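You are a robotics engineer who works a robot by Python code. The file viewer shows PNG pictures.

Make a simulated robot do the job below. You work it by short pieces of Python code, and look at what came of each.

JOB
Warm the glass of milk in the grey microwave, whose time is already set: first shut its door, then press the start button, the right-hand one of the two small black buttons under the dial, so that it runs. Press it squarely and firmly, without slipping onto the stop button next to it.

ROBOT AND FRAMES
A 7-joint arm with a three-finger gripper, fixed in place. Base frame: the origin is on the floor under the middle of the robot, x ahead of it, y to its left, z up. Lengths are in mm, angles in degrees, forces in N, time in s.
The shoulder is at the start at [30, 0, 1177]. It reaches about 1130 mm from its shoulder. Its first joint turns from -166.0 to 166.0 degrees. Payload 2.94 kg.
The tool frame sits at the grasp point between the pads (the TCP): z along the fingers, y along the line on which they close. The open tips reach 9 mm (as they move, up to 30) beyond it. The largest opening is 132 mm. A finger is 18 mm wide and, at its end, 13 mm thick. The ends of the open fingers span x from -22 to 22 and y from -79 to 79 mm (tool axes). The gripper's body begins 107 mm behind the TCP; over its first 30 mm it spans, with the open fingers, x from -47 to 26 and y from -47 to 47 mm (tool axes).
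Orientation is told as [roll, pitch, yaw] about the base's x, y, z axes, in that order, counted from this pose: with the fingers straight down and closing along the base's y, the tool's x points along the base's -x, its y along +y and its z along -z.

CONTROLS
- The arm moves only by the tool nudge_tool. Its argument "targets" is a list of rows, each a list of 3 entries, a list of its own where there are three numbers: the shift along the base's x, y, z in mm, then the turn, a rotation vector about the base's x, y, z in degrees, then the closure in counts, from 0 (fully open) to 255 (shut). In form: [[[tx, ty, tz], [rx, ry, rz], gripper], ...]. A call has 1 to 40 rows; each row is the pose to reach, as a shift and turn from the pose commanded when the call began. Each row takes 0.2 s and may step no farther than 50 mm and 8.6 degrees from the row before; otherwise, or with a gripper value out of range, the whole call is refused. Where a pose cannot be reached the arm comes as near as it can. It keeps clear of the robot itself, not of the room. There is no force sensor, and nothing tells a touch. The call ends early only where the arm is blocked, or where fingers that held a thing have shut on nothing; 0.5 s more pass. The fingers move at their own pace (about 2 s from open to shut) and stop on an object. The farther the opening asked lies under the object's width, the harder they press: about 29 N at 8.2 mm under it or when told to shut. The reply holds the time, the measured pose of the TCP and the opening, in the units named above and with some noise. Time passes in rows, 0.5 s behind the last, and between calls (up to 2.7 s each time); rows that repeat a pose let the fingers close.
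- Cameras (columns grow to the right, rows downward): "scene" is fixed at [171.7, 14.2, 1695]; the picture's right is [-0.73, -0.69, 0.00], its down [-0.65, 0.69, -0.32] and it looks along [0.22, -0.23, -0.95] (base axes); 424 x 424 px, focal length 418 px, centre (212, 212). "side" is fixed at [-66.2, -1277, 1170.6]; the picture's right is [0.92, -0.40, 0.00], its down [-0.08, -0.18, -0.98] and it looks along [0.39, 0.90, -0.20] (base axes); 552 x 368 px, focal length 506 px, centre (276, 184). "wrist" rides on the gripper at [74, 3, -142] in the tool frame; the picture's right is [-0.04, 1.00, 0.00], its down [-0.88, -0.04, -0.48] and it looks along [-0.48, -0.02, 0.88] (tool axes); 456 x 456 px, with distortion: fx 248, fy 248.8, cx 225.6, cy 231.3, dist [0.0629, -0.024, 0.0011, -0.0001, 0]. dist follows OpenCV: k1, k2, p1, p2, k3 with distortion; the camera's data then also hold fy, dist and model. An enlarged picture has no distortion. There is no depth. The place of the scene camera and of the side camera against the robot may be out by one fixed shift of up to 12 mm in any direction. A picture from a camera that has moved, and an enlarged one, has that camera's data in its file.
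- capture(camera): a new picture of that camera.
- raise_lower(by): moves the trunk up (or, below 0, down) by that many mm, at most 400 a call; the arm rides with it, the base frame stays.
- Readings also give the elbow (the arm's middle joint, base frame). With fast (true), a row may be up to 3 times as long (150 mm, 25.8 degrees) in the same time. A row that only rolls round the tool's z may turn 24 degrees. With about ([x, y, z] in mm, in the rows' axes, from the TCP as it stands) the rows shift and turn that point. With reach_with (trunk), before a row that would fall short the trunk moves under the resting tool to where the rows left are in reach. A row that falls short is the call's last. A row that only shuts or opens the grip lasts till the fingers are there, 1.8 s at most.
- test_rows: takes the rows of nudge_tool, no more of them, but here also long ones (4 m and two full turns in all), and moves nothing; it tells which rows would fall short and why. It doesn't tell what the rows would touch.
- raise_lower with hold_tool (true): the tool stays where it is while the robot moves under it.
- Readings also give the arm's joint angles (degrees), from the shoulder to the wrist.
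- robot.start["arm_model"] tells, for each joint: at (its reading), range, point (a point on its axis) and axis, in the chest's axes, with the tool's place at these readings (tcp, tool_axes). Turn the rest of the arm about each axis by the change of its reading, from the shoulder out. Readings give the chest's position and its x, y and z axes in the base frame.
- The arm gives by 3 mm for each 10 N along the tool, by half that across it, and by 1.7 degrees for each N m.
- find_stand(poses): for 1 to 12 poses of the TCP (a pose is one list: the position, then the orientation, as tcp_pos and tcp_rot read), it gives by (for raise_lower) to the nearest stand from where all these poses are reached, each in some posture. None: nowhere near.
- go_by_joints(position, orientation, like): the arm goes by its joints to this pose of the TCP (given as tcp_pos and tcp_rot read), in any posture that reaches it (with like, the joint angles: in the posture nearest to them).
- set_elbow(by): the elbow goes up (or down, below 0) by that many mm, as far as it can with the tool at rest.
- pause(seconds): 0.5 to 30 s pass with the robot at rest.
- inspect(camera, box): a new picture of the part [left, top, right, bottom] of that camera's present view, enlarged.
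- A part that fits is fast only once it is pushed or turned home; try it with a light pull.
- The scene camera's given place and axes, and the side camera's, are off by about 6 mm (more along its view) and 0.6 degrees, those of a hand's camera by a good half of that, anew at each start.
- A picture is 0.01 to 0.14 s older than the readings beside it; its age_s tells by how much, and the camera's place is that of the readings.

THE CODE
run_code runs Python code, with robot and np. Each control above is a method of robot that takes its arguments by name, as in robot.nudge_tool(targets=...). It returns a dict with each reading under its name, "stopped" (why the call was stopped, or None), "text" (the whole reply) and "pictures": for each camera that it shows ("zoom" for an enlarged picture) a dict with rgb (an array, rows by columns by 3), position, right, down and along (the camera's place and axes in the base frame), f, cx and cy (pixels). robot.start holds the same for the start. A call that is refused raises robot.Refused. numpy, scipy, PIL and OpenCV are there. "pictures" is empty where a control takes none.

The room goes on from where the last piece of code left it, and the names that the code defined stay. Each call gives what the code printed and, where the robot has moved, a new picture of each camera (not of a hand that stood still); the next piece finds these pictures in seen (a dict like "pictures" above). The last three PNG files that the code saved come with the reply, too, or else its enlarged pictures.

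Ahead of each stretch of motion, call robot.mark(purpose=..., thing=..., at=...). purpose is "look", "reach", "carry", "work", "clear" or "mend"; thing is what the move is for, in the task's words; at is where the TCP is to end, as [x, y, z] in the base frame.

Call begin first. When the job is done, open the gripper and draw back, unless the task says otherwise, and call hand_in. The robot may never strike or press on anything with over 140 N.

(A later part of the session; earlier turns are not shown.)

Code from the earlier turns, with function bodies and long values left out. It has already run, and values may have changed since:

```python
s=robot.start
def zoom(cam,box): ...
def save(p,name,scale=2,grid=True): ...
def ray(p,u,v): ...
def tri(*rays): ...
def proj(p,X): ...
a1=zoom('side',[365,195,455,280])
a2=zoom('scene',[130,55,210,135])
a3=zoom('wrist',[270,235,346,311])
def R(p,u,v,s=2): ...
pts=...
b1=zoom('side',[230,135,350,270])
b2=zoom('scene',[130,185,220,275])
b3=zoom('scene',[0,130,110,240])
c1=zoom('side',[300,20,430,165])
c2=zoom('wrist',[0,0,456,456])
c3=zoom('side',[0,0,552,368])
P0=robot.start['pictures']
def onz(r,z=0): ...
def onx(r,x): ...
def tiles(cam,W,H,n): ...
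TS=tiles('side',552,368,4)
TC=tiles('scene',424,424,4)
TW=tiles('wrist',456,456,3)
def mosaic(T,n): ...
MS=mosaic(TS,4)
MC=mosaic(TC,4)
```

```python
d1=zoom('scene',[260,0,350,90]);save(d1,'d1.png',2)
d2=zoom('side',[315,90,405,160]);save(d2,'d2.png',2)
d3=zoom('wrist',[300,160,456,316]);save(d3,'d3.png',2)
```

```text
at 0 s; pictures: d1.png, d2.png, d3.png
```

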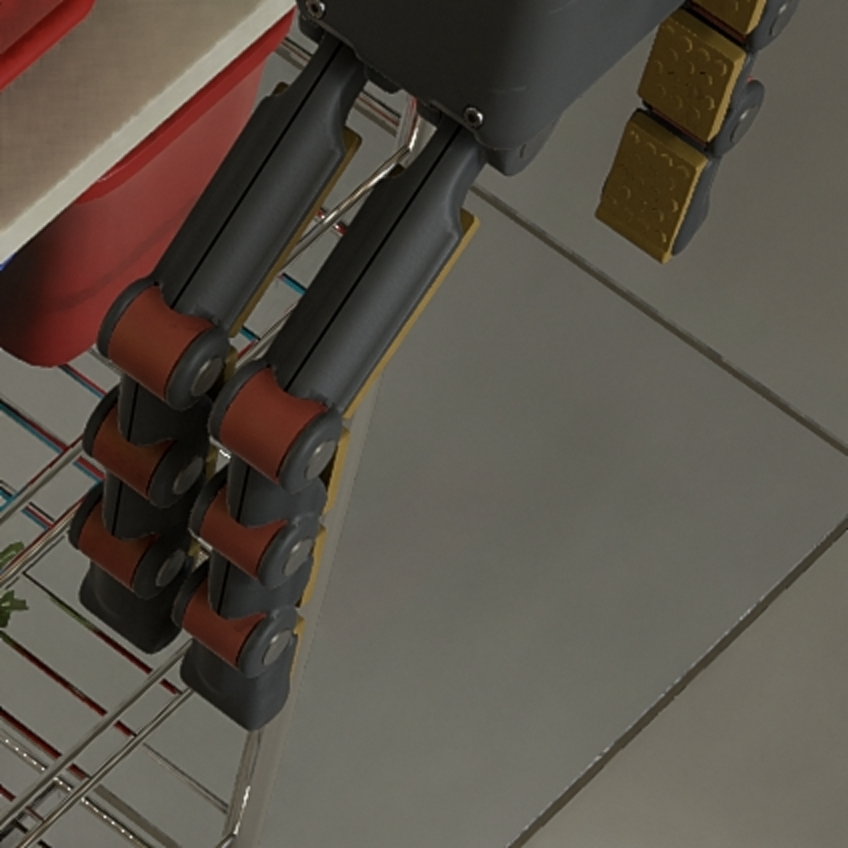

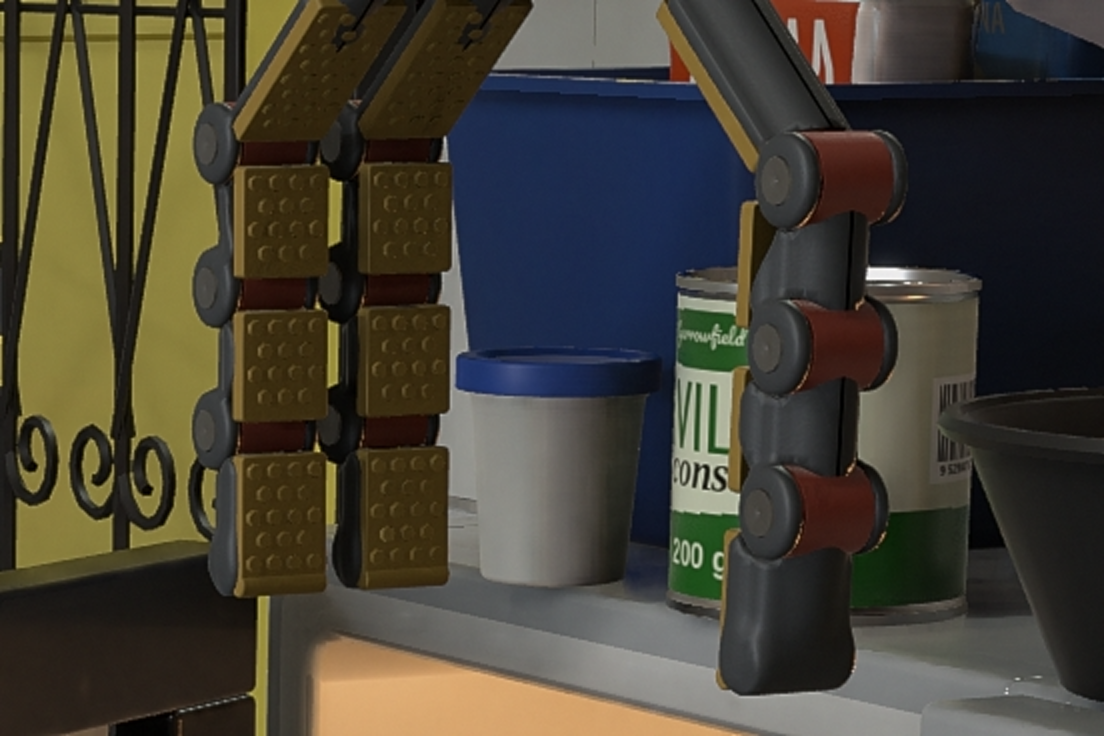

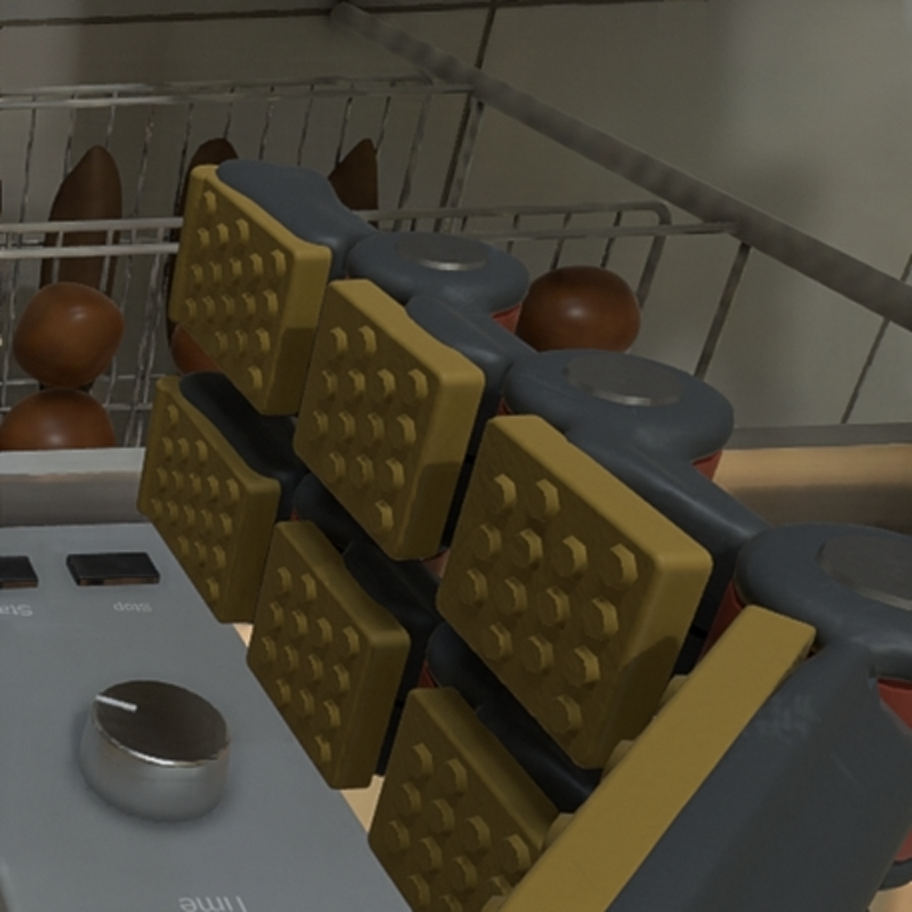

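```python
from scipy.spatial.transform import Rotation as Rot
from scipy.optimize import least_squares
R0=np.diag([-1.,1,-1])
def Rtool(rpy): return Rot.from_euler('xyz',rpy,degrees=True).as_matrix()@R0
def corr(p,cam,C):
    q=dict(p);B=np.array([p['right'],p['down'],p['along']]).T
    c=C[cam];B2=B@Rot.from_rotvec(np.radians(c[3:])).as_matrix()
    q['position']=p['position']+B@c[:3];q['right'],q['down'],q['along']=B2.T
    return q
OBS=[] # (name, cam, pic, u, v, sigma px)
def ob(n,cam,p,u,v,s=2,sig=1.0): OBS.append((n,cam,{k:x for k,x in p.items() if k!='rgb'},u/s,v/s,sig))
for k,(s_,c_,w_) in pts.items():
    sg=3 if k=='corner_br' else 1
    ob(k,'side',a1,*s_,sig=sg);ob(k,'scene',a2,*c_,sig=sg);ob(k,'wrist',a3,*w_,sig=sg)
ob('corner_bl','side',a1,386,598,sig=3);ob('corner_bl','scene',a2,292,797,sig=3)
for k,s_,c_ in [('d_top_in',(575,172),(b2,538,226)),('d_top_out',(503,163),(b2,500,362)),('d_bot_out',(516,1012),(b2,584,682)),('h_top',(459,291),(b2,344,587)),('h_bot',(470,830),(b2,431,772)),('d_hinge_in',(1172,58),(b3,28,285))]:
    ob(k,'side',b1,*s_,3,sig=1.5);ob(k,'scene',*c_,sig=1.5)
ob('cap3','scene',d1,277,649);ob('cap3','side',d2,206,432);ob('cap3','wrist',d3,441,252,sig=2)
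ob('cap2','scene',d1,297,558);ob('cap2','side',d2,205,287);ob('cap2','wrist',d3,623,379,sig=2)
ob('cap1','scene',d1,318,458);ob('cap1','side',d2,205,143)
KN={}
T0=np.array(s['tcp_pos']);Rt0=Rtool(s['tcp_rot'])
KN['sa']=T0+Rt0@[-9,-66,9];KN['sb']=T0+Rt0@[9,-66,9];KN['ta']=T0+Rt0@[22,66,9];KN['tb']=T0+Rt0@[-22,66,9]
ob('sa','scene',d1,597,213,sig=2.5);ob('sb','scene',d1,665,263,sig=2.5)
ob('ta','side',d2,245,596,sig=3);ob('tb','side',d2,448,584,sig=3)
ob('ta','wrist',d3,194,168,sig=5);ob('tb','wrist',d3,138,510,sig=5)
for ij,uv in {(0,-1):(167,116),(0,0):(384,106),(0,1):(603,95),(0,2):(826,85),(1,-2):(46,346),(1,-1):(222,339),(1,0):(403,332),(1,1):(585,325),(1,2):(768,319)}.items(): ob(ij,'wrist',c2,*uv,sig=.5)
for ij,uv in {(0,0):(1256,924),(0,1):(985,1219),(0,2):(678,1553),(1,2):(371,1223),(1,3):(31,1556),(1,0):(948,661),(1,-1):(1195,422),(1,-2):(1418,204)}.items(): ob(ij,'scene',MC,*uv,1,sig=1.5)
def BA(verbose=True):
    names=sorted({o[0] for o in OBS if isinstance(o[0],str) and o[0] not in KN})
    X0=[tri(*[ray(o[2],o[3],o[4]) for o in OBS if o[0]==n])[0] for n in names]
    x0=np.r_[np.zeros(18),219,-610,438,425,0,np.ravel(X0)]
    def unpack(x): return {'scene':x[:6],'side':x[6:12],'wrist':x[12:18]},x[18:23],dict(zip(names,x[23:].reshape(-1,3)))
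    def f(x):
        C,g,X=unpack(x);r=[]
        for n,cam,p,u,v,sg in OBS:
            if isinstance(n,tuple):
                a=np.radians(g[4]);dx,dy=n[0]*g[2],n[1]*g[3]
                P=[g[0]+dx*np.cos(a)-dy*np.sin(a),g[1]+dx*np.sin(a)+dy*np.cos(a),0]
            else: P=KN[n] if n in KN else X[n]
            r+=list((proj(corr(p,cam,C),P)-[u,v])/sg)
        for cam,(a,b) in {'scene':(7,.45),'side':(7,.45),'wrist':(2.5,.3)}.items(): r+=list(C[cam][:3]/a)+list(C[cam][3:]/b)
        r+=list((X['h_top']-X['h_bot'])[:2]/.7)+list((X['d_top_out']-X['d_bot_out'])[:2]/1.)+[(X['d_top_in']-X['d_hinge_in'])[2]/1.]
        return np.array(r)
    S=least_squares(f,x0);C,g,X=unpack(S.x)
    sd=np.sqrt(np.diag(np.linalg.inv(S.jac.T@S.jac)));_,_,SX=unpack(sd)
    if verbose:
        print('cost',2*S.cost,len(S.fun)-len(x0),'max',abs(S.fun).max());print({k:v.round(2) for k,v in C.items()},g.round(2))
        for n in names:print(n,X[n].round(1),SX[n].round(1))
    return C,X
C,X=BA()
```

```text
cost 29.373526964164352 75 max 1.5677860621645663
{'scene': array([-1.097e+01, -4.000e-02, -4.610e+00,  9.000e-02, -6.300e-01,
        1.000e-02]), 'side': array([ 2.82, -0.6 ,  7.31,  0.23, -0.29,  0.32]), 'wrist': array([ 0.55, -0.52, -2.39, -0.08, -0.15, -0.13])} [ 2.1817e+02 -6.1498e+02  4.3963e+02  4.2472e+02 -1.8000e-01]
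cap1 [ 413.1 -409.3 1132.5] [0.7 0.8 0.7]
cap2 [ 412.7 -410.4 1106. ] [0.6 0.7 0.6]
cap3 [ 412.7 -411.1 1079.9] [0.6 0.7 0.6]
corner_bl [ 674.7 -274.7  724.8] [2.1 1.8 2.3]
corner_br [ 674.8 -382.4  724.2] [1.8 1.4 2.1]
d_bot_out [369.9 -93.8 724.1] [1.6 1.7 2.3]
d_hinge_in [688.7  57.3 996.6] [2.4 2.3 1.8]
d_top_in [ 384.2 -117.9  996.3] [1.4 1.7 1.7]
d_top_out [370.2 -93.8 996.6] [1.5 1.7 1.9]
dial [ 651.5 -329.1  865.8] [1.3 1.1 1.2]
dialtick [ 650.4 -335.1  861.2] [1.3 1.  1.2]
h_bot [372.  -47.7 771. ] [1.7 1.8 2.3]
h_top [372.3 -47.8 950.2] [1.6 1.8 2. ]
start [ 669.9 -350.8  758.4] [1.4 1.1 1.4]
stop [ 669.6 -307.2  758.6] [1.4 1.2 1.5]
at 0 s; pictures: none, as the robot has not moved
```

```python
from scipy.spatial.transform import Slerp
from scipy.interpolate import CubicSpline, PchipInterpolator
AM=s['arm_model'];CH=np.array(s['chest position']);CA=np.array(s['chest axes']).T
def fk(q,full=False):
    Rm=np.eye(3);t=np.zeros(3);P=[]
    for i in range(7):
        p=np.array(AM['point'][i]);P.append(CH+CA@(Rm@p+t))
        Ri=Rot.from_rotvec(np.radians(q[i]-AM['at'][i])*np.array(AM['axis'][i])).as_matrix()
        t=Rm@(p-Ri@p)+t;Rm=Rm@Ri
    out=(CH+CA@(Rm@np.array(AM['tcp'])+t),CA@Rm@np.array(AM['tool_axes']).T)
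    return out+(P,) if full else out
lo,hi=np.array(AM['range']).T
def ik(p,Rm,q0):
    def f(q):
        a,b=fk(q);return np.r_[a-p,np.degrees(Rot.from_matrix(b@Rm.T).as_rotvec())*5,(q-q0)*.02]
    S=least_squares(f,np.clip(q0,lo+.01,hi-.01),bounds=(lo,hi));return S.x,np.linalg.norm(S.fun[:6])
Z=np.array([0,0,1.])
def ori(phi,t):
    n=np.array([np.cos(np.radians(phi)),-np.sin(np.radians(phi)),0]);t=np.radians(t)
    z=np.sin(t)*n-np.cos(t)*Z;y=-(np.cos(t)*n+np.sin(t)*Z);return np.c_[np.cross(y,z),y,z]
H=np.array([674.,80,0])
TIP=np.array([0,-11,24.])
def doorpose(phi,t,back=0,r=275,z=972):
    a=np.radians(phi);n=np.array([np.cos(a),-np.sin(a),0]);e=np.array([-np.sin(a),-np.cos(a),0])
    Rm=ori(phi,t);return H+r*e+z*Z-back*n-Rm@TIP,Rm
def bez(ctrl,u):
    c=np.array(ctrl,float)
    while len(c)>1:c=c[:-1]*(1-u)+c[1:]*u
    return c[0]
def arclen(fn,fr):
    U=np.linspace(0,1,400);P=np.array([fn(u) for u in U]);L=np.r_[0,np.cumsum(np.linalg.norm(np.diff(P,axis=0),axis=1))]
    return [fn(u) for u in np.interp(np.array(fr)*L[-1],L,U)]
def ease(n,a=.25,b=.25):
    t=(np.arange(n)+.5)/n;v=np.minimum(1,np.minimum(t/a if a else 1,(1-t)/b if b else 1))*np.ones(n);return np.cumsum(v)/v.sum()
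def slerp(A,B,u): return Slerp([0,1],Rot.from_matrix([A,B]))(min(1,u)).as_matrix()
pp,Rp=doorpose(60,20,back=25)
fr=ease(18)
reach=[(p,slerp(Rt0,Rp,u)) for p,u in zip(arclen(lambda u:bez([T0,[470,-250,1080],[440,-20,1095],[395,50,1075],pp],u),fr),fr)]
sweep=[doorpose(60*(1-u),20+30*u) for u in ease(14)]
BT=X['start'];Rb=ori(0,75);pb=BT-Rb@TIP
fr=ease(14)
tob=[(p,slerp(sweep[-1][1],Rb,u)) for p,u in zip(arclen(lambda u:bez([sweep[-1][0],sweep[-1][0]+[-110,0,10],pb+[-130,0,20],pb+[-40,0,0]],u),fr),fr)]+[(pb,Rb)]
q=np.array(s['joint angles'])
for nm,L in (('reach',reach),('sweep',sweep),('tob',tob)):
    for p,Rm in L:
        q,e=ik(p,Rm,q);P=fk(q,True)[2]
        print(nm,p.round(),q.round(),round(e,1),'elb',P[3].round(),'wr',P[5].round())
```

```text
reach [ 436. -485. 1061.] [ 50.  23.  18.  82.  -0.  56. -50.] 0.0 elb [ 201. -204. 1522.] wr [ 437. -485. 1329.]
reach [ 438. -471. 1062.] [ 49.  21.  19.  84.  -0.  55. -50.] 0.0 elb [ 199. -194. 1528.] wr [ 438. -469. 1330.]
reach [ 441. -448. 1064.] [ 47.  19.  20.  87.  -1.  53. -49.] 0.0 elb [ 195. -178. 1537.] wr [ 439. -442. 1332.]
reach [ 444. -416. 1066.] [ 45.  15.  21.  91.  -2.  51. -47.] 0.0 elb [ 188. -156. 1549.] wr [ 441. -405. 1334.]
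reach [ 447. -375. 1070.] [ 41.  11.  22.  96.  -3.  48. -45.] 0.0 elb [ 178. -128. 1562.] wr [ 441. -357. 1337.]
reach [ 449. -333. 1072.] [ 37.   6.  23. 100.  -4.  46. -42.] 0.0 elb [ 166. -102. 1572.] wr [ 441. -308. 1339.]
reach [ 449. -291. 1075.] [ 33.   2.  24. 105.  -6.  43. -39.] 0.0 elb [ 153.  -78. 1581.] wr [ 438. -260. 1341.]
reach [ 449. -249. 1077.] [ 28.  -1.  25. 108.  -8.  42. -34.] 0.0 elb [ 139.  -57. 1588.] wr [ 434. -212. 1342.]
reach [ 447. -208. 1079.] [ 22.  -5.  26. 112. -11.  41. -29.] 0.0 elb [ 123.  -38. 1593.] wr [ 429. -164. 1343.]
reach [ 444. -166. 1080.] [ 17.  -8.  26. 115. -14.  40. -24.] 0.0 elb [ 108.  -23. 1596.] wr [ 423. -117. 1342.]
reach [ 439. -124. 1079.] [ 10. -10.  27. 117. -17.  40. -17.] 0.0 elb [  94.  -11. 1598.] wr [ 414.  -70. 1340.]
reach [ 433.  -83. 1077.] [  4. -12.  28. 119. -20.  40. -10.] 0.0 elb [  83.   -3. 1599.] wr [ 404.  -23. 1337.]
reach [ 425.  -42. 1071.] [ -4. -14.  29. 121. -23.  40.  -3.] 0.0 elb [  77.    3. 1598.] wr [ 392.   23. 1329.]
reach [ 415.   -6. 1055.] [-11. -14.  32. 122. -27.  39.   5.] 0.0 elb [  79.   10. 1594.] wr [ 378.   65. 1311.]
reach [ 410.    2. 1026.] [-13. -14.  35. 122. -32.  36.  11.] 0.0 elb [  96.   15. 1586.] wr [ 369.   76. 1280.]
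reach [ 411.   -9. 1005.] [-11. -13.  38. 121. -36.  33.  13.] 0.0 elb [ 110.   17. 1579.] wr [ 368.   69. 1258.]
reach [413. -17. 994.] [-10. -13.  40. 121. -39.  31.  14.] 0.0 elb [ 118.   17. 1575.] wr [ 368.   62. 1246.]
reach [414. -20. 991.] [-10. -12.  40. 121. -39.  30.  14.] 0.0 elb [ 121.   17. 1573.] wr [ 368.   60. 1243.]
sweep [428. -45. 991.] [ -6. -11.  40. 120. -41.  29.  11.] 0.0 elb [ 130.   11. 1572.] wr [ 380.   35. 1242.]
sweep [434. -55. 990.] [ -4. -12.  41. 119. -44.  28.  10.] 0.0 elb [ 130.    8. 1570.] wr [ 379.   28. 1239.]
sweep [443. -71. 990.] [ -2. -12.  43. 119. -50.  25.  10.] 0.0 elb [ 129.    5. 1567.] wr [ 378.   15. 1235.]
sweep [459. -92. 989.] [  1. -14.  46. 117. -58.  22.   9.] 0.0 elb [ 1.28e+02 -1.00e+00  1.56e+03] wr [ 377.   -5. 1228.]
sweep [ 476. -112.  988.] [  4. -17.  51. 114. -67.  19.   9.] 0.0 elb [ 126.   -7. 1551.] wr [ 378.  -26. 1221.]
sweep [ 496. -131.  986.] [  8. -20.  58. 109. -75.  15.   9.] 0.0 elb [ 123.  -12. 1537.] wr [ 380.  -47. 1213.]
sweep [ 517. -147.  985.] [ 11. -24.  66. 103. -83.  11.   8.] 0.0 elb [ 119.  -17. 1520.] wr [ 384.  -70. 1205.]
sweep [ 539. -161.  984.] [ 15. -28.  74.  96. -89.   6.   6.] 0.0 elb [ 114.  -21. 1498.] wr [ 390.  -93. 1196.]
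sweep [ 563. -173.  983.] [ 18. -31.  83.  87. -92.   1.   3.] 0.0 elb [ 112.  -26. 1472.] wr [ 398. -117. 1186.]
sweep [ 588. -182.  982.] [ 20. -33.  91.  78. -94.  -5.  -2.] 0.0 elb [ 114.  -31. 1446.] wr [ 409. -141. 1176.]
sweep [ 614. -190.  981.] [ 23. -31.  95.  71. -88. -11. -13.] 0.0 elb [ 126.  -40. 1428.] wr [ 422. -165. 1166.]
sweep [ 633. -193.  980.] [ 24. -27.  95.  67. -85. -16. -20.] 0.0 elb [ 141.  -50. 1420.] wr [ 433. -182. 1158.]
sweep [ 645. -195.  979.] [ 25. -24.  95.  64. -84. -18. -22.] 0.0 elb [ 149.  -55. 1415.] wr [ 441. -192. 1153.]
sweep [ 649. -195.  979.] [ 25. -24.  95.  63. -84. -19. -23.] 0.0 elb [ 152.  -57. 1413.] wr [ 443. -195. 1151.]
tob [ 644. -195.  979.] [ 26. -24.  95.  65. -82. -20. -25.] 0.0 elb [ 149.  -57. 1415.] wr [ 438. -195. 1150.]
tob [ 630. -197.  979.] [ 27. -26.  95.  68. -77. -21. -31.] 0.0 elb [ 142.  -56. 1419.] wr [ 421. -197. 1146.]
tob [ 609. -203.  972.] [ 29. -27.  95.  72. -69. -25. -41.] 0.0 elb [ 134.  -58. 1422.] wr [ 395. -203. 1133.]
tob [ 585. -217.  954.] [ 33. -26.  95.  75. -63. -30. -51.] 0.0 elb [ 135.  -68. 1418.] wr [ 365. -217. 1106.]
tob [ 569. -234.  932.] [ 37. -22.  95.  76. -59. -36. -59.] 0.0 elb [ 145.  -86. 1408.] wr [ 342. -234. 1075.]
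tob [ 558. -252.  907.] [ 40. -15.  95.  74. -57. -42. -65.] 0.0 elb [ 158. -109. 1391.] wr [ 326. -252. 1040.]
tob [ 552. -271.  881.] [ 44.  -8.  95.  70. -56. -47. -69.] 0.0 elb [ 170. -133. 1368.] wr [ 314. -271. 1005.]
tob [ 549. -289.  854.] [ 46.  -0.  95.  65. -56. -52. -71.] 0.0 elb [ 180. -157. 1340.] wr [ 306. -289.  968.]
tob [ 550. -308.  827.] [ 48.   8.  95.  58. -57. -56. -73.] 0.0 elb [ 188. -178. 1308.] wr [ 303. -308.  931.]
tob [ 557. -325.  801.] [ 50.  17.  94.  51. -57. -59. -74.] 0.0 elb [ 197. -197. 1273.] wr [ 306. -325.  894.]
tob [ 570. -341.  775.] [ 50.  26.  91.  45. -56. -61. -74.] 0.0 elb [ 208. -212. 1238.] wr [ 316. -341.  858.]
tob [ 587. -349.  761.] [ 49.  32.  89.  40. -55. -62. -74.] 0.0 elb [ 218. -219. 1214.] wr [ 330. -349.  836.]
tob [ 599. -351.  755.] [ 48.  35.  87.  38. -54. -63. -74.] 0.0 elb [ 225. -220. 1202.] wr [ 341. -351.  826.]
tob [ 604. -351.  754.] [ 48.  36.  87.  37. -54. -63. -74.] 0.0 elb [ 228. -220. 1199.] wr [ 345. -351.  823.]
tob [ 644. -351.  754.] [ 45.  40.  84.  35. -52. -60. -72.] 0.0 elb [ 248. -215. 1191.] wr [ 385. -351.  823.]
at 0 s; pictures: none, as the robot has not moved
```

```python
CMD=[T0.copy(),Rt0.copy()]
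def rows(L,g=255):
    out=[]
    for i,(p,Rm) in enumerate(L):
        gi=g[i] if hasattr(g,'__len__') else g
        out.append([[round(float(v),2) for v in p-CMD[0]],[round(float(v),3) for v in np.degrees(Rot.from_matrix(Rm@CMD[1].T).as_rotvec())],int(gi)])
    return out
def steps(L):
    pr=CMD;o=[]
    for c in L:
        o.append((round(float(np.linalg.norm(c[0]-pr[0]))),round(float(np.degrees(Rot.from_matrix(c[1]@pr[1].T).magnitude())),1)));pr=c
    return o
L=reach[1::2]+sweep+tob
print(len(L));print(robot.test_rows(targets=rows(L))['text'])
print(steps(reach+sweep+tob))
```

```text
38
every row is in reach
[(5, 0.3), (14, 0.9), (23, 1.5), (33, 2.1), (42, 2.7), (42, 2.7), (42, 2.7), (42, 2.7), (42, 2.7), (42, 2.7), (42, 2.7), (42, 2.7), (42, 2.7), (41, 2.7), (31, 2.1), (23, 1.5), (14, 0.9), (5, 0.3), (29, 0.9), (11, 2.7), (19, 4.5), (26, 6.3), (27, 6.3), (27, 6.3), (27, 6.3), (27, 6.3), (27, 6.3), (27, 6.3), (27, 6.3), (19, 4.5), (12, 2.7), (4, 0.9), (5, 0.3), (14, 1.0), (23, 1.7), (32, 2.4), (33, 2.4), (33, 2.4), (33, 2.4), (33, 2.4), (33, 2.4), (33, 2.4), (33, 2.4), (23, 1.7), (14, 1.0), (5, 0.3), (40, 0.0)]
at 0 s; pictures: scene, wrist, side
```

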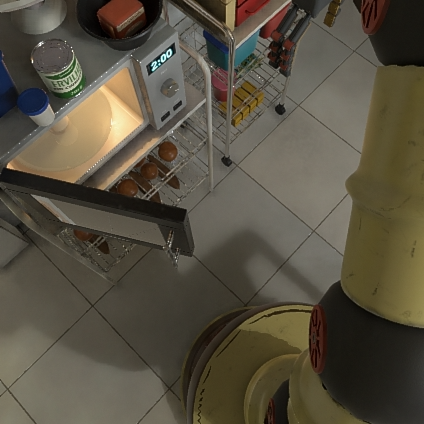

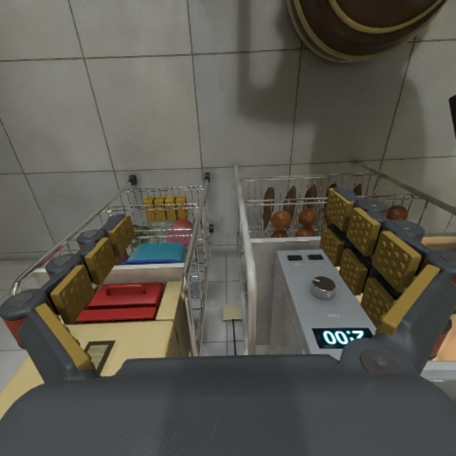

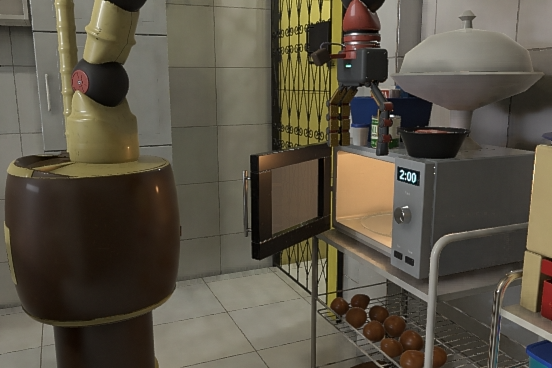

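```python
def go(L,g=255):
    r=robot.nudge_tool(targets=rows(L,g));print(r['text'],r['stopped'])
    if r['stopped'] is None: CMD[0],CMD[1]=L[-1][0].copy(),L[-1][1].copy()
    else: CMD[0],CMD[1]=np.array(r['tcp_pos']),Rtool(r['tcp_rot'])
    print('aim',L[-1][0].round(1),'err',(np.array(r['tcp_pos'])-L[-1][0]).round(1),np.degrees(Rot.from_matrix(Rtool(r['tcp_rot'])@L[-1][1].T).as_rotvec()).round(2))
    return r
fr=ease(17,.22,.25)
reach=[(p,slerp(Rt0,Rp,u)) for p,u in zip(arclen(lambda u:bez([T0,[440,-250,1062],[425,-20,1075],[398,35,1060],pp],u),fr),fr)]
print([p.round().tolist() for p,_ in reach]);print(steps(reach))
robot.mark(purpose='reach',thing='microwave door',at=pp.round(1).tolist())
r1=go(reach)
```

```text
[[436.0, -484.0, 1061.0], [436.0, -468.0, 1061.0], [436.0, -440.0, 1061.0], [436.0, -401.0, 1062.0], [436.0, -359.0, 1062.0], [435.0, -317.0, 1063.0], [434.0, -276.0, 1064.0], [432.0, -234.0, 1064.0], [430.0, -192.0, 1065.0], [427.0, -151.0, 1064.0], [424.0, -109.0, 1063.0], [419.0, -68.0, 1059.0], [414.0, -27.0, 1051.0], [410.0, -3.0, 1030.0], [411.0, -9.0, 1007.0], [413.0, -17.0, 995.0], [414.0, -20.0, 991.0]]
[(6, 0.4), (17, 1.1), (28, 1.8), (39, 2.6), (42, 2.8), (42, 2.8), (42, 2.8), (42, 2.8), (42, 2.8), (42, 2.8), (42, 2.8), (42, 2.8), (42, 2.8), (33, 2.3), (24, 1.6), (15, 1.0), (5, 0.3)]
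time_s: 4.6
tcp_pos: [413.5, -16.9, 990.1]
tcp_rot: [-19.8, 0.1, 29.9]
finger_gap: 0.0
joint angles: [-10.2, -13.0, 40.4, 121.0, -39.0, 30.5, 14.1]
elbow: [116.4, 14.3, 1575.0]
joints allow a turn about the tool's z of: [170.0, -200.0]
trunk travel left (down, up): [-241.0, 299.0]
chest position: [2.9, 1.7, 1175.1]
chest axes: [[1.0, 0.0, -0.0025], [0.0, 1.0, -0.0011], [0.0025, 0.0011, 1.0]] None
aim [414.1 -19.8 990.8] err [-0.6  2.9 -0.7] [ 0.12  0.19 -0.1 ]
at 5 s; pictures: scene, wrist, side
```

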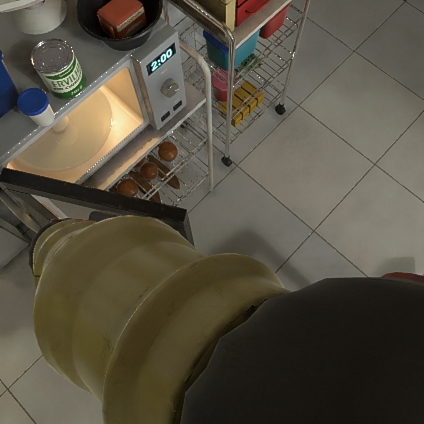

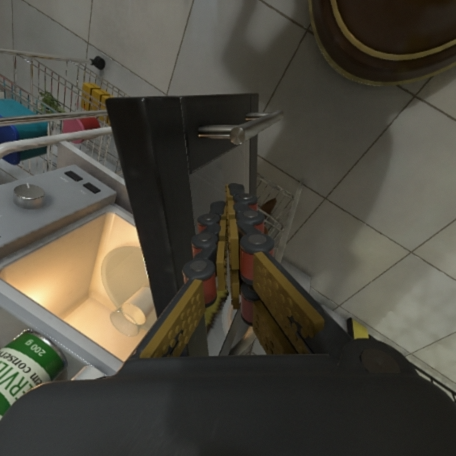

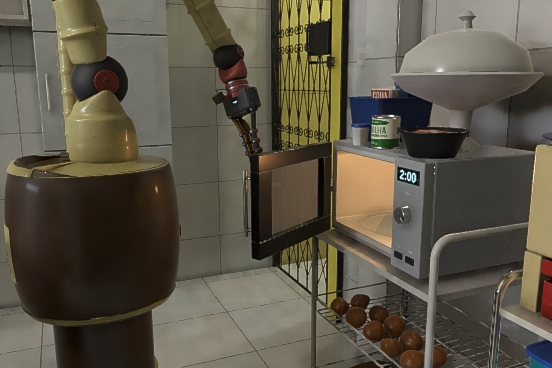

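```python
e1=zoom('wrist',[5,140,115,250]);save(e1,'e1.png',2)
e2=zoom('wrist',[95,75,295,275]);save(e2,'e2.png',2)
e3=zoom('wrist',[190,170,280,260]);save(e3,'e3.png',2)
for n in ['start','stop','dial','dialtick']:print(n,(2*proj(corr(e1,'wrist',C),X[n])).round())
for n in ['d_top_in','d_top_out','d_bot_out','h_top','h_bot']:print(n,(2*proj(corr(e2,'wrist',C),X[n])).round())
T1=np.array(r1['tcp_pos']);Rt1=Rtool(r1['tcp_rot'])
for t in ([22,0,20],[22,0,25],[22,0,30],[9,0,25],[9,-13,25]):print(t,(2*proj(corr(e3,'wrist',C),T1+Rt1@t)).round())
```

```text
start [557. 299.]
stop [701. 395.]
dial [201. 434.]
dialtick [199. 406.]
d_top_in [ 19. 124.]
d_top_out [198. 115.]
d_bot_out [741.  82.]
h_top [634. 277.]
h_bot [836. 179.]
[22, 0, 20] [359. 172.]
[22, 0, 25] [359. 149.]
[22, 0, 30] [360. 127.]
[9, 0, 25] [367. 323.]
[9, -13, 25] [187. 331.]
at 5 s; pictures: e1.png, e2.png, e3.png
```

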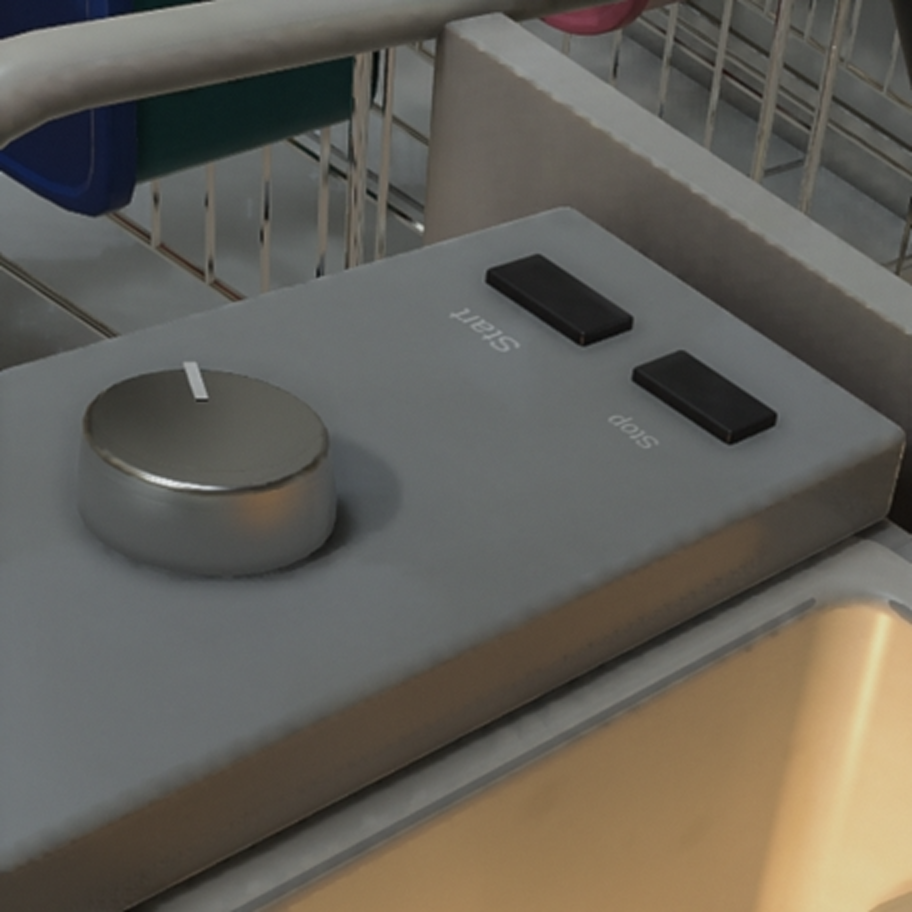

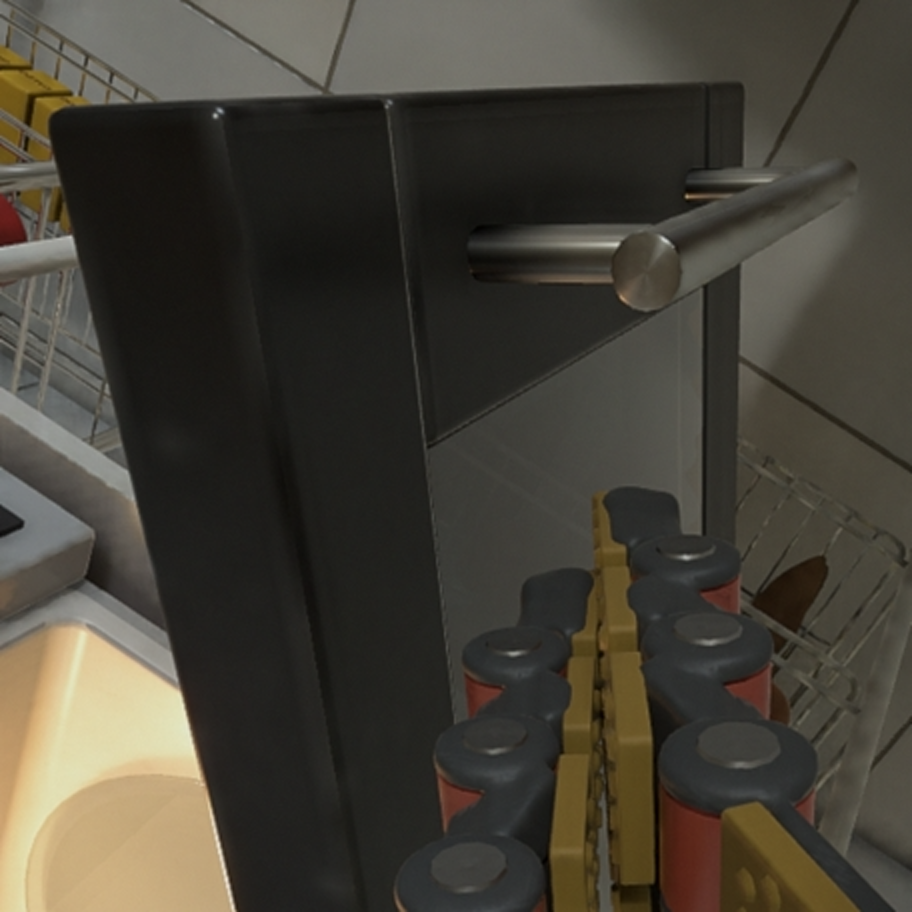

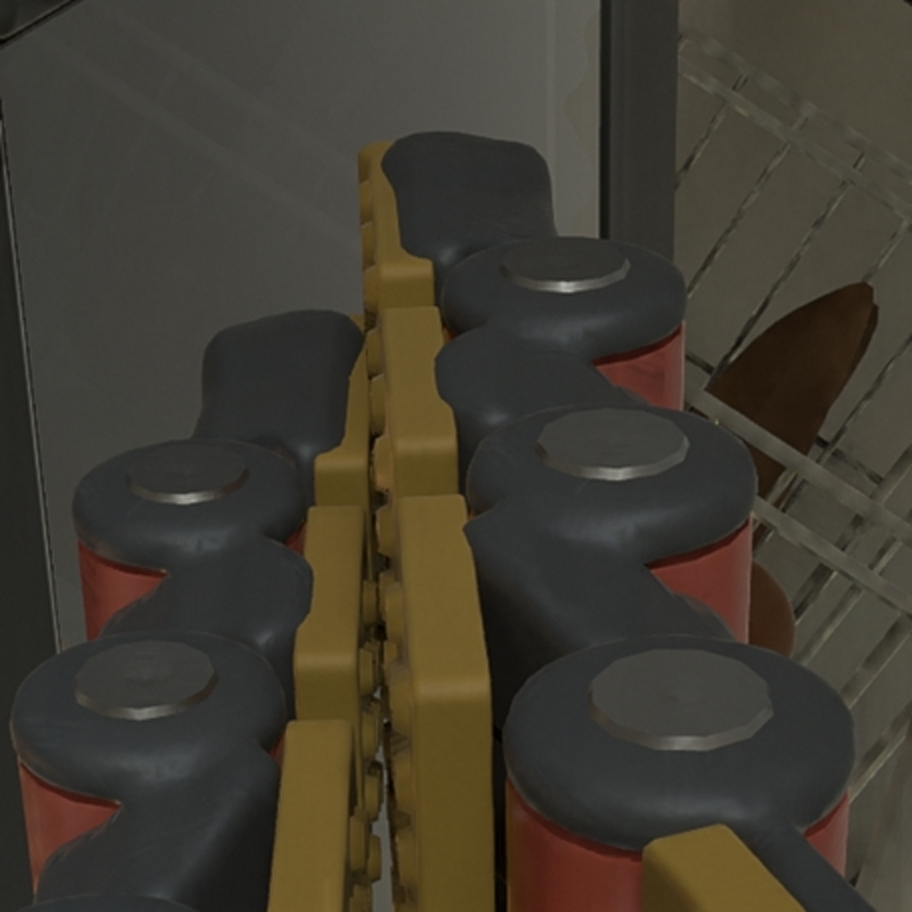

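```python
ob('start','wrist',e1,560,293,sig=1.5);ob('stop','wrist',e1,705,391,sig=1.5);ob('dial','wrist',e1,206,427,sig=1.5);ob('dialtick','wrist',e1,201,399,sig=1.5)
ob('corner_br','wrist',e1,567,204,sig=3);ob('corner_bl','wrist',e1,908,430,sig=3)
ob('h_top','wrist',e2,646,270,sig=1.2);ob('h_bot','wrist',e2,839,178,sig=1.5)
ob('d_top_in','wrist',e2,50,106,sig=3);ob('d_top_out','wrist',e2,222,101,sig=3);ob('d_bot_out','wrist',e2,745,82,sig=2)
C,X=BA()
def ontoolx(p,u,v,x,T,Rt):
    o,d=R(corr(p,'wrist',C),u,v);return onx((Rt.T@(o-T),Rt.T@d),x).round(1)
print([ (Rt0.T@(X[n]-T0)).round(1) for n in ('cap1','cap2','cap3')])
for uv in [(681,693),(612,438),(565,260)]:print(ontoolx(e3,*uv,22.8,T1,Rt1))
f1=zoom('side',[205,80,295,185]);save(f1,'f1.png',3)
for z in (-55,-29,-3):print(z,3*proj(corr(f1,'side',C),T1+Rt1@[22.8,14,z]))
print(3*proj(corr(f1,'side',C),X['h_top']))
```

```text
cost 40.91380320744984 97 max 1.6028332095425193
{'scene': array([-8.84,  1.86, -5.36,  0.16, -0.72, -0.19]), 'side': array([ 6.6 , -3.1 ,  8.28,  0.06, -0.49,  0.16]), 'wrist': array([-0.42, -0.55, -2.92, -0.13, -0.02, -0.36])} [ 2.1952e+02 -6.1641e+02  4.3991e+02  4.2495e+02  5.0000e-02]
cap1 [ 412.7 -409.5 1132.2] [0.6 0.7 0.7]
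cap2 [ 412.5 -410.5 1105.8] [0.6 0.6 0.6]
cap3 [ 412.5 -411.3 1079.6] [0.6 0.6 0.6]
corner_bl [ 674.5 -274.   724.1] [1.6 1.3 1.7]
corner_br [ 674.7 -381.9  724.4] [1.4 1.1 1.4]
d_bot_out [369.1 -93.9 722.7] [0.9 0.8 1.8]
d_hinge_in [688.1  59.  994.6] [1.4 1.2 1.5]
d_top_in [ 382.9 -117.8  994.1] [0.8 0.9 1.3]
d_top_out [369.1 -93.9 994.6] [0.8 0.8 1.4]
dial [ 651.5 -328.3  865.6] [0.8 0.8 0.7]
dialtick [ 650.2 -334.4  861.2] [0.8 0.8 0.7]
h_bot [371.2 -47.8 769.4] [0.8 0.7 1.9]
h_top [371.3 -47.9 948.4] [0.8 0.7 1.7]
start [ 670.  -350.   758.2] [1.  0.8 0.8]
stop [ 669.7 -306.3  758.3] [1.  0.8 0.8]
[array([ 23. ,  80.4, -71.3]), array([ 23.2,  79.4, -44.9]), array([ 23.1,  78.6, -18.8])]
[ 22.8  13.4 -52.6]
[ 22.8  12.6 -26.4]
[22.8 11.9 -0.4]
-55 [732.8908351  573.11392996]
-29 [760.91748856 672.15096417]
-3 [788.96291046 771.25431992]
[776.25175548 950.83966869]
at 5 s; pictures: f1.png
```

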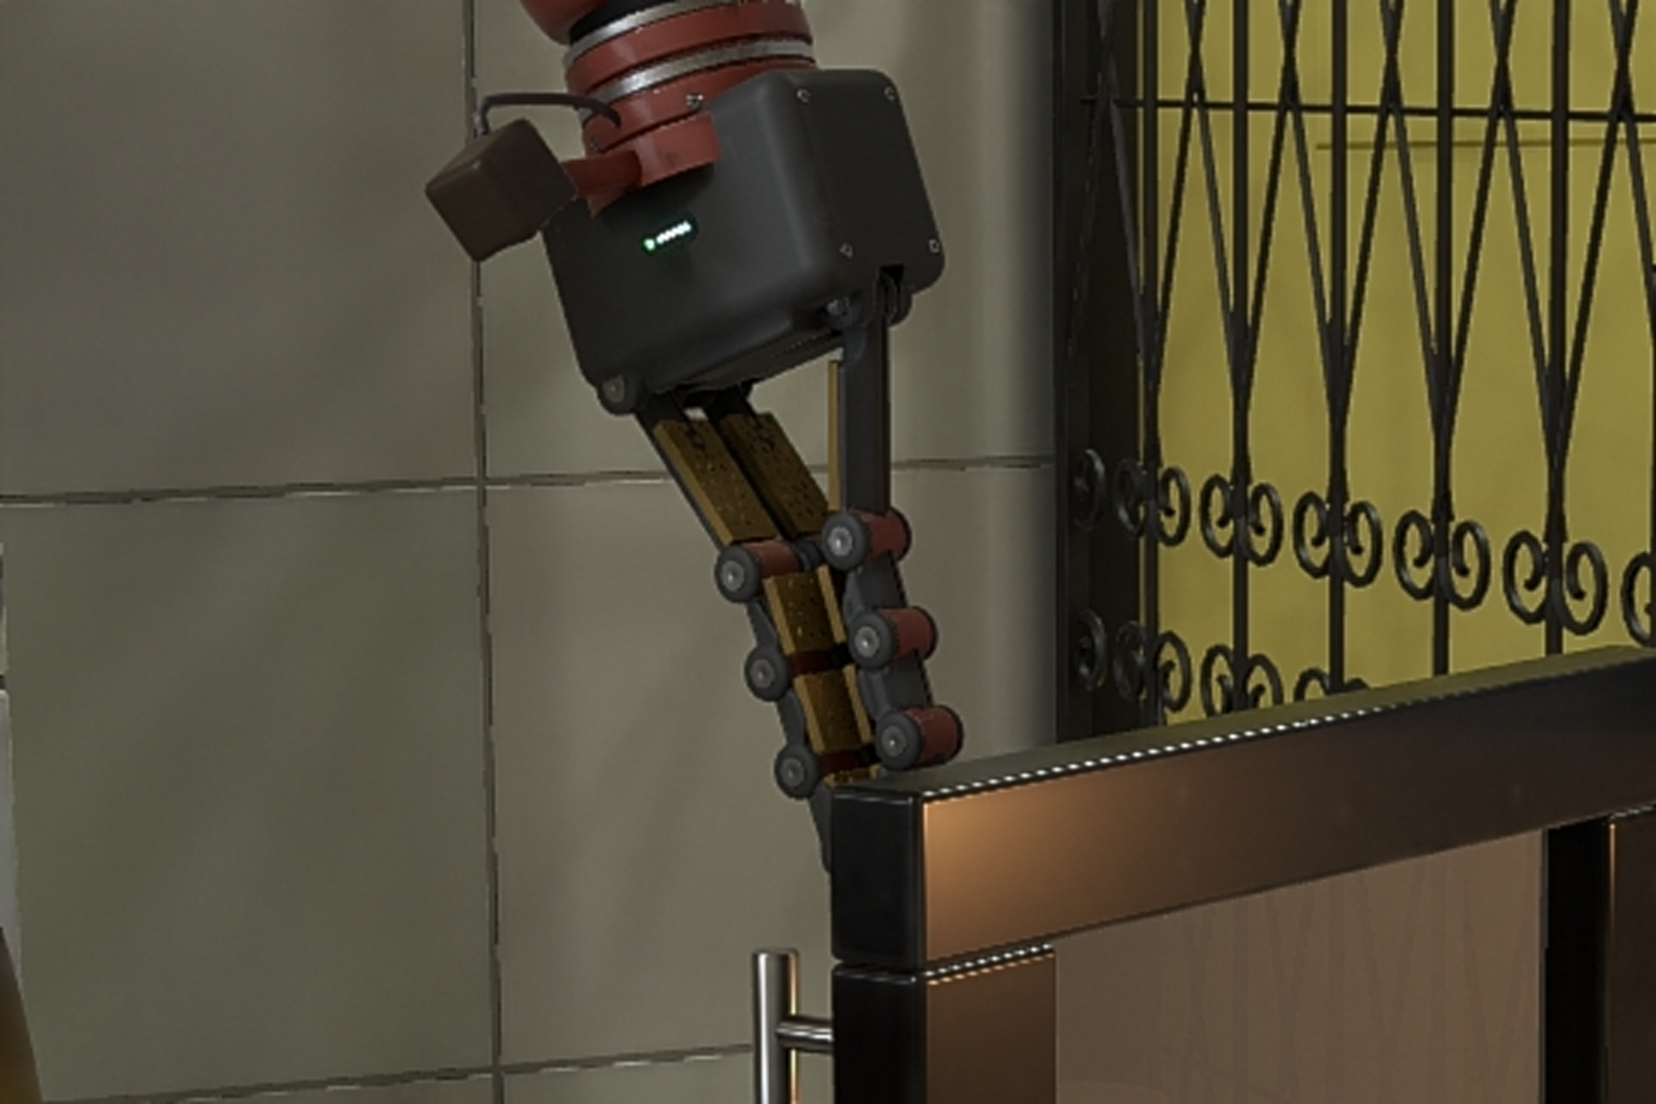

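```python
TIP=np.array([0,-11.5,25.])
arc=275*np.radians(60);tot=25+arc+4
def sw(d):
    if d<25: return doorpose(60,20,back=25-d)
    u=min(1,(d-25)/arc);return doorpose(60*(1-u),20+30*u,back=-max(0,d-25-arc))
v=np.array([7,11,12,15,19,22,24,24,24,24,24,23,21,18,15,12,9,6,4,3.]);D=np.cumsum(v)/v.sum()*tot
sweep=[sw(d) for d in D];print(steps(sweep))
print(robot.test_rows(targets=rows(sweep))['text'])
robot.mark(purpose='work',thing='microwave door',at=sweep[-1][0].round(1).tolist())
r2=go(sweep)
g1=zoom('side',[310,110,450,290]);save(g1,'g1.png',2)
g2=zoom('wrist',[120,60,350,290]);save(g2,'g2.png',2)
g3=zoom('scene',[70,10,210,150]);save(g3,'g3.png',2)
```

```text
[(6, 0.0), (11, 0.0), (12, 1.2), (15, 3.5), (18, 4.4), (21, 5.1), (23, 5.6), (23, 5.6), (23, 5.6), (24, 5.6), (24, 5.6), (23, 5.4), (21, 4.9), (18, 4.2), (15, 3.5), (12, 2.8), (9, 2.1), (6, 1.4), (4, 0.7), (3, 0.0)]
every row is in reach
time_s: 8.7
tcp_pos: [648.1, -196.4, 980.8]
tcp_rot: [-50.0, -0.1, 90.2]
finger_gap: 0.0
joint angles: [25.6, -24.7, 95.4, 63.8, -85.5, -19.7, -21.9]
elbow: [148.6, -55.8, 1412.6]
joints allow a turn about the tool's z of: [240.0, -150.0]
trunk travel left (down, up): [-241.0, 299.0]
chest position: [4.1, -0.5, 1176.5]
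chest axes: [[1.0, 0.0, -0.0031], [0.0, 1.0, 0.0003], [0.0031, -0.0003, 1.0]] None
aim [ 651.5 -195.   979.3] err [-3.4 -1.4  1.5] [0.1 0.  0.2]
at 9 s; pictures: scene, wrist, side, g1.png, g2.png, g3.png
```

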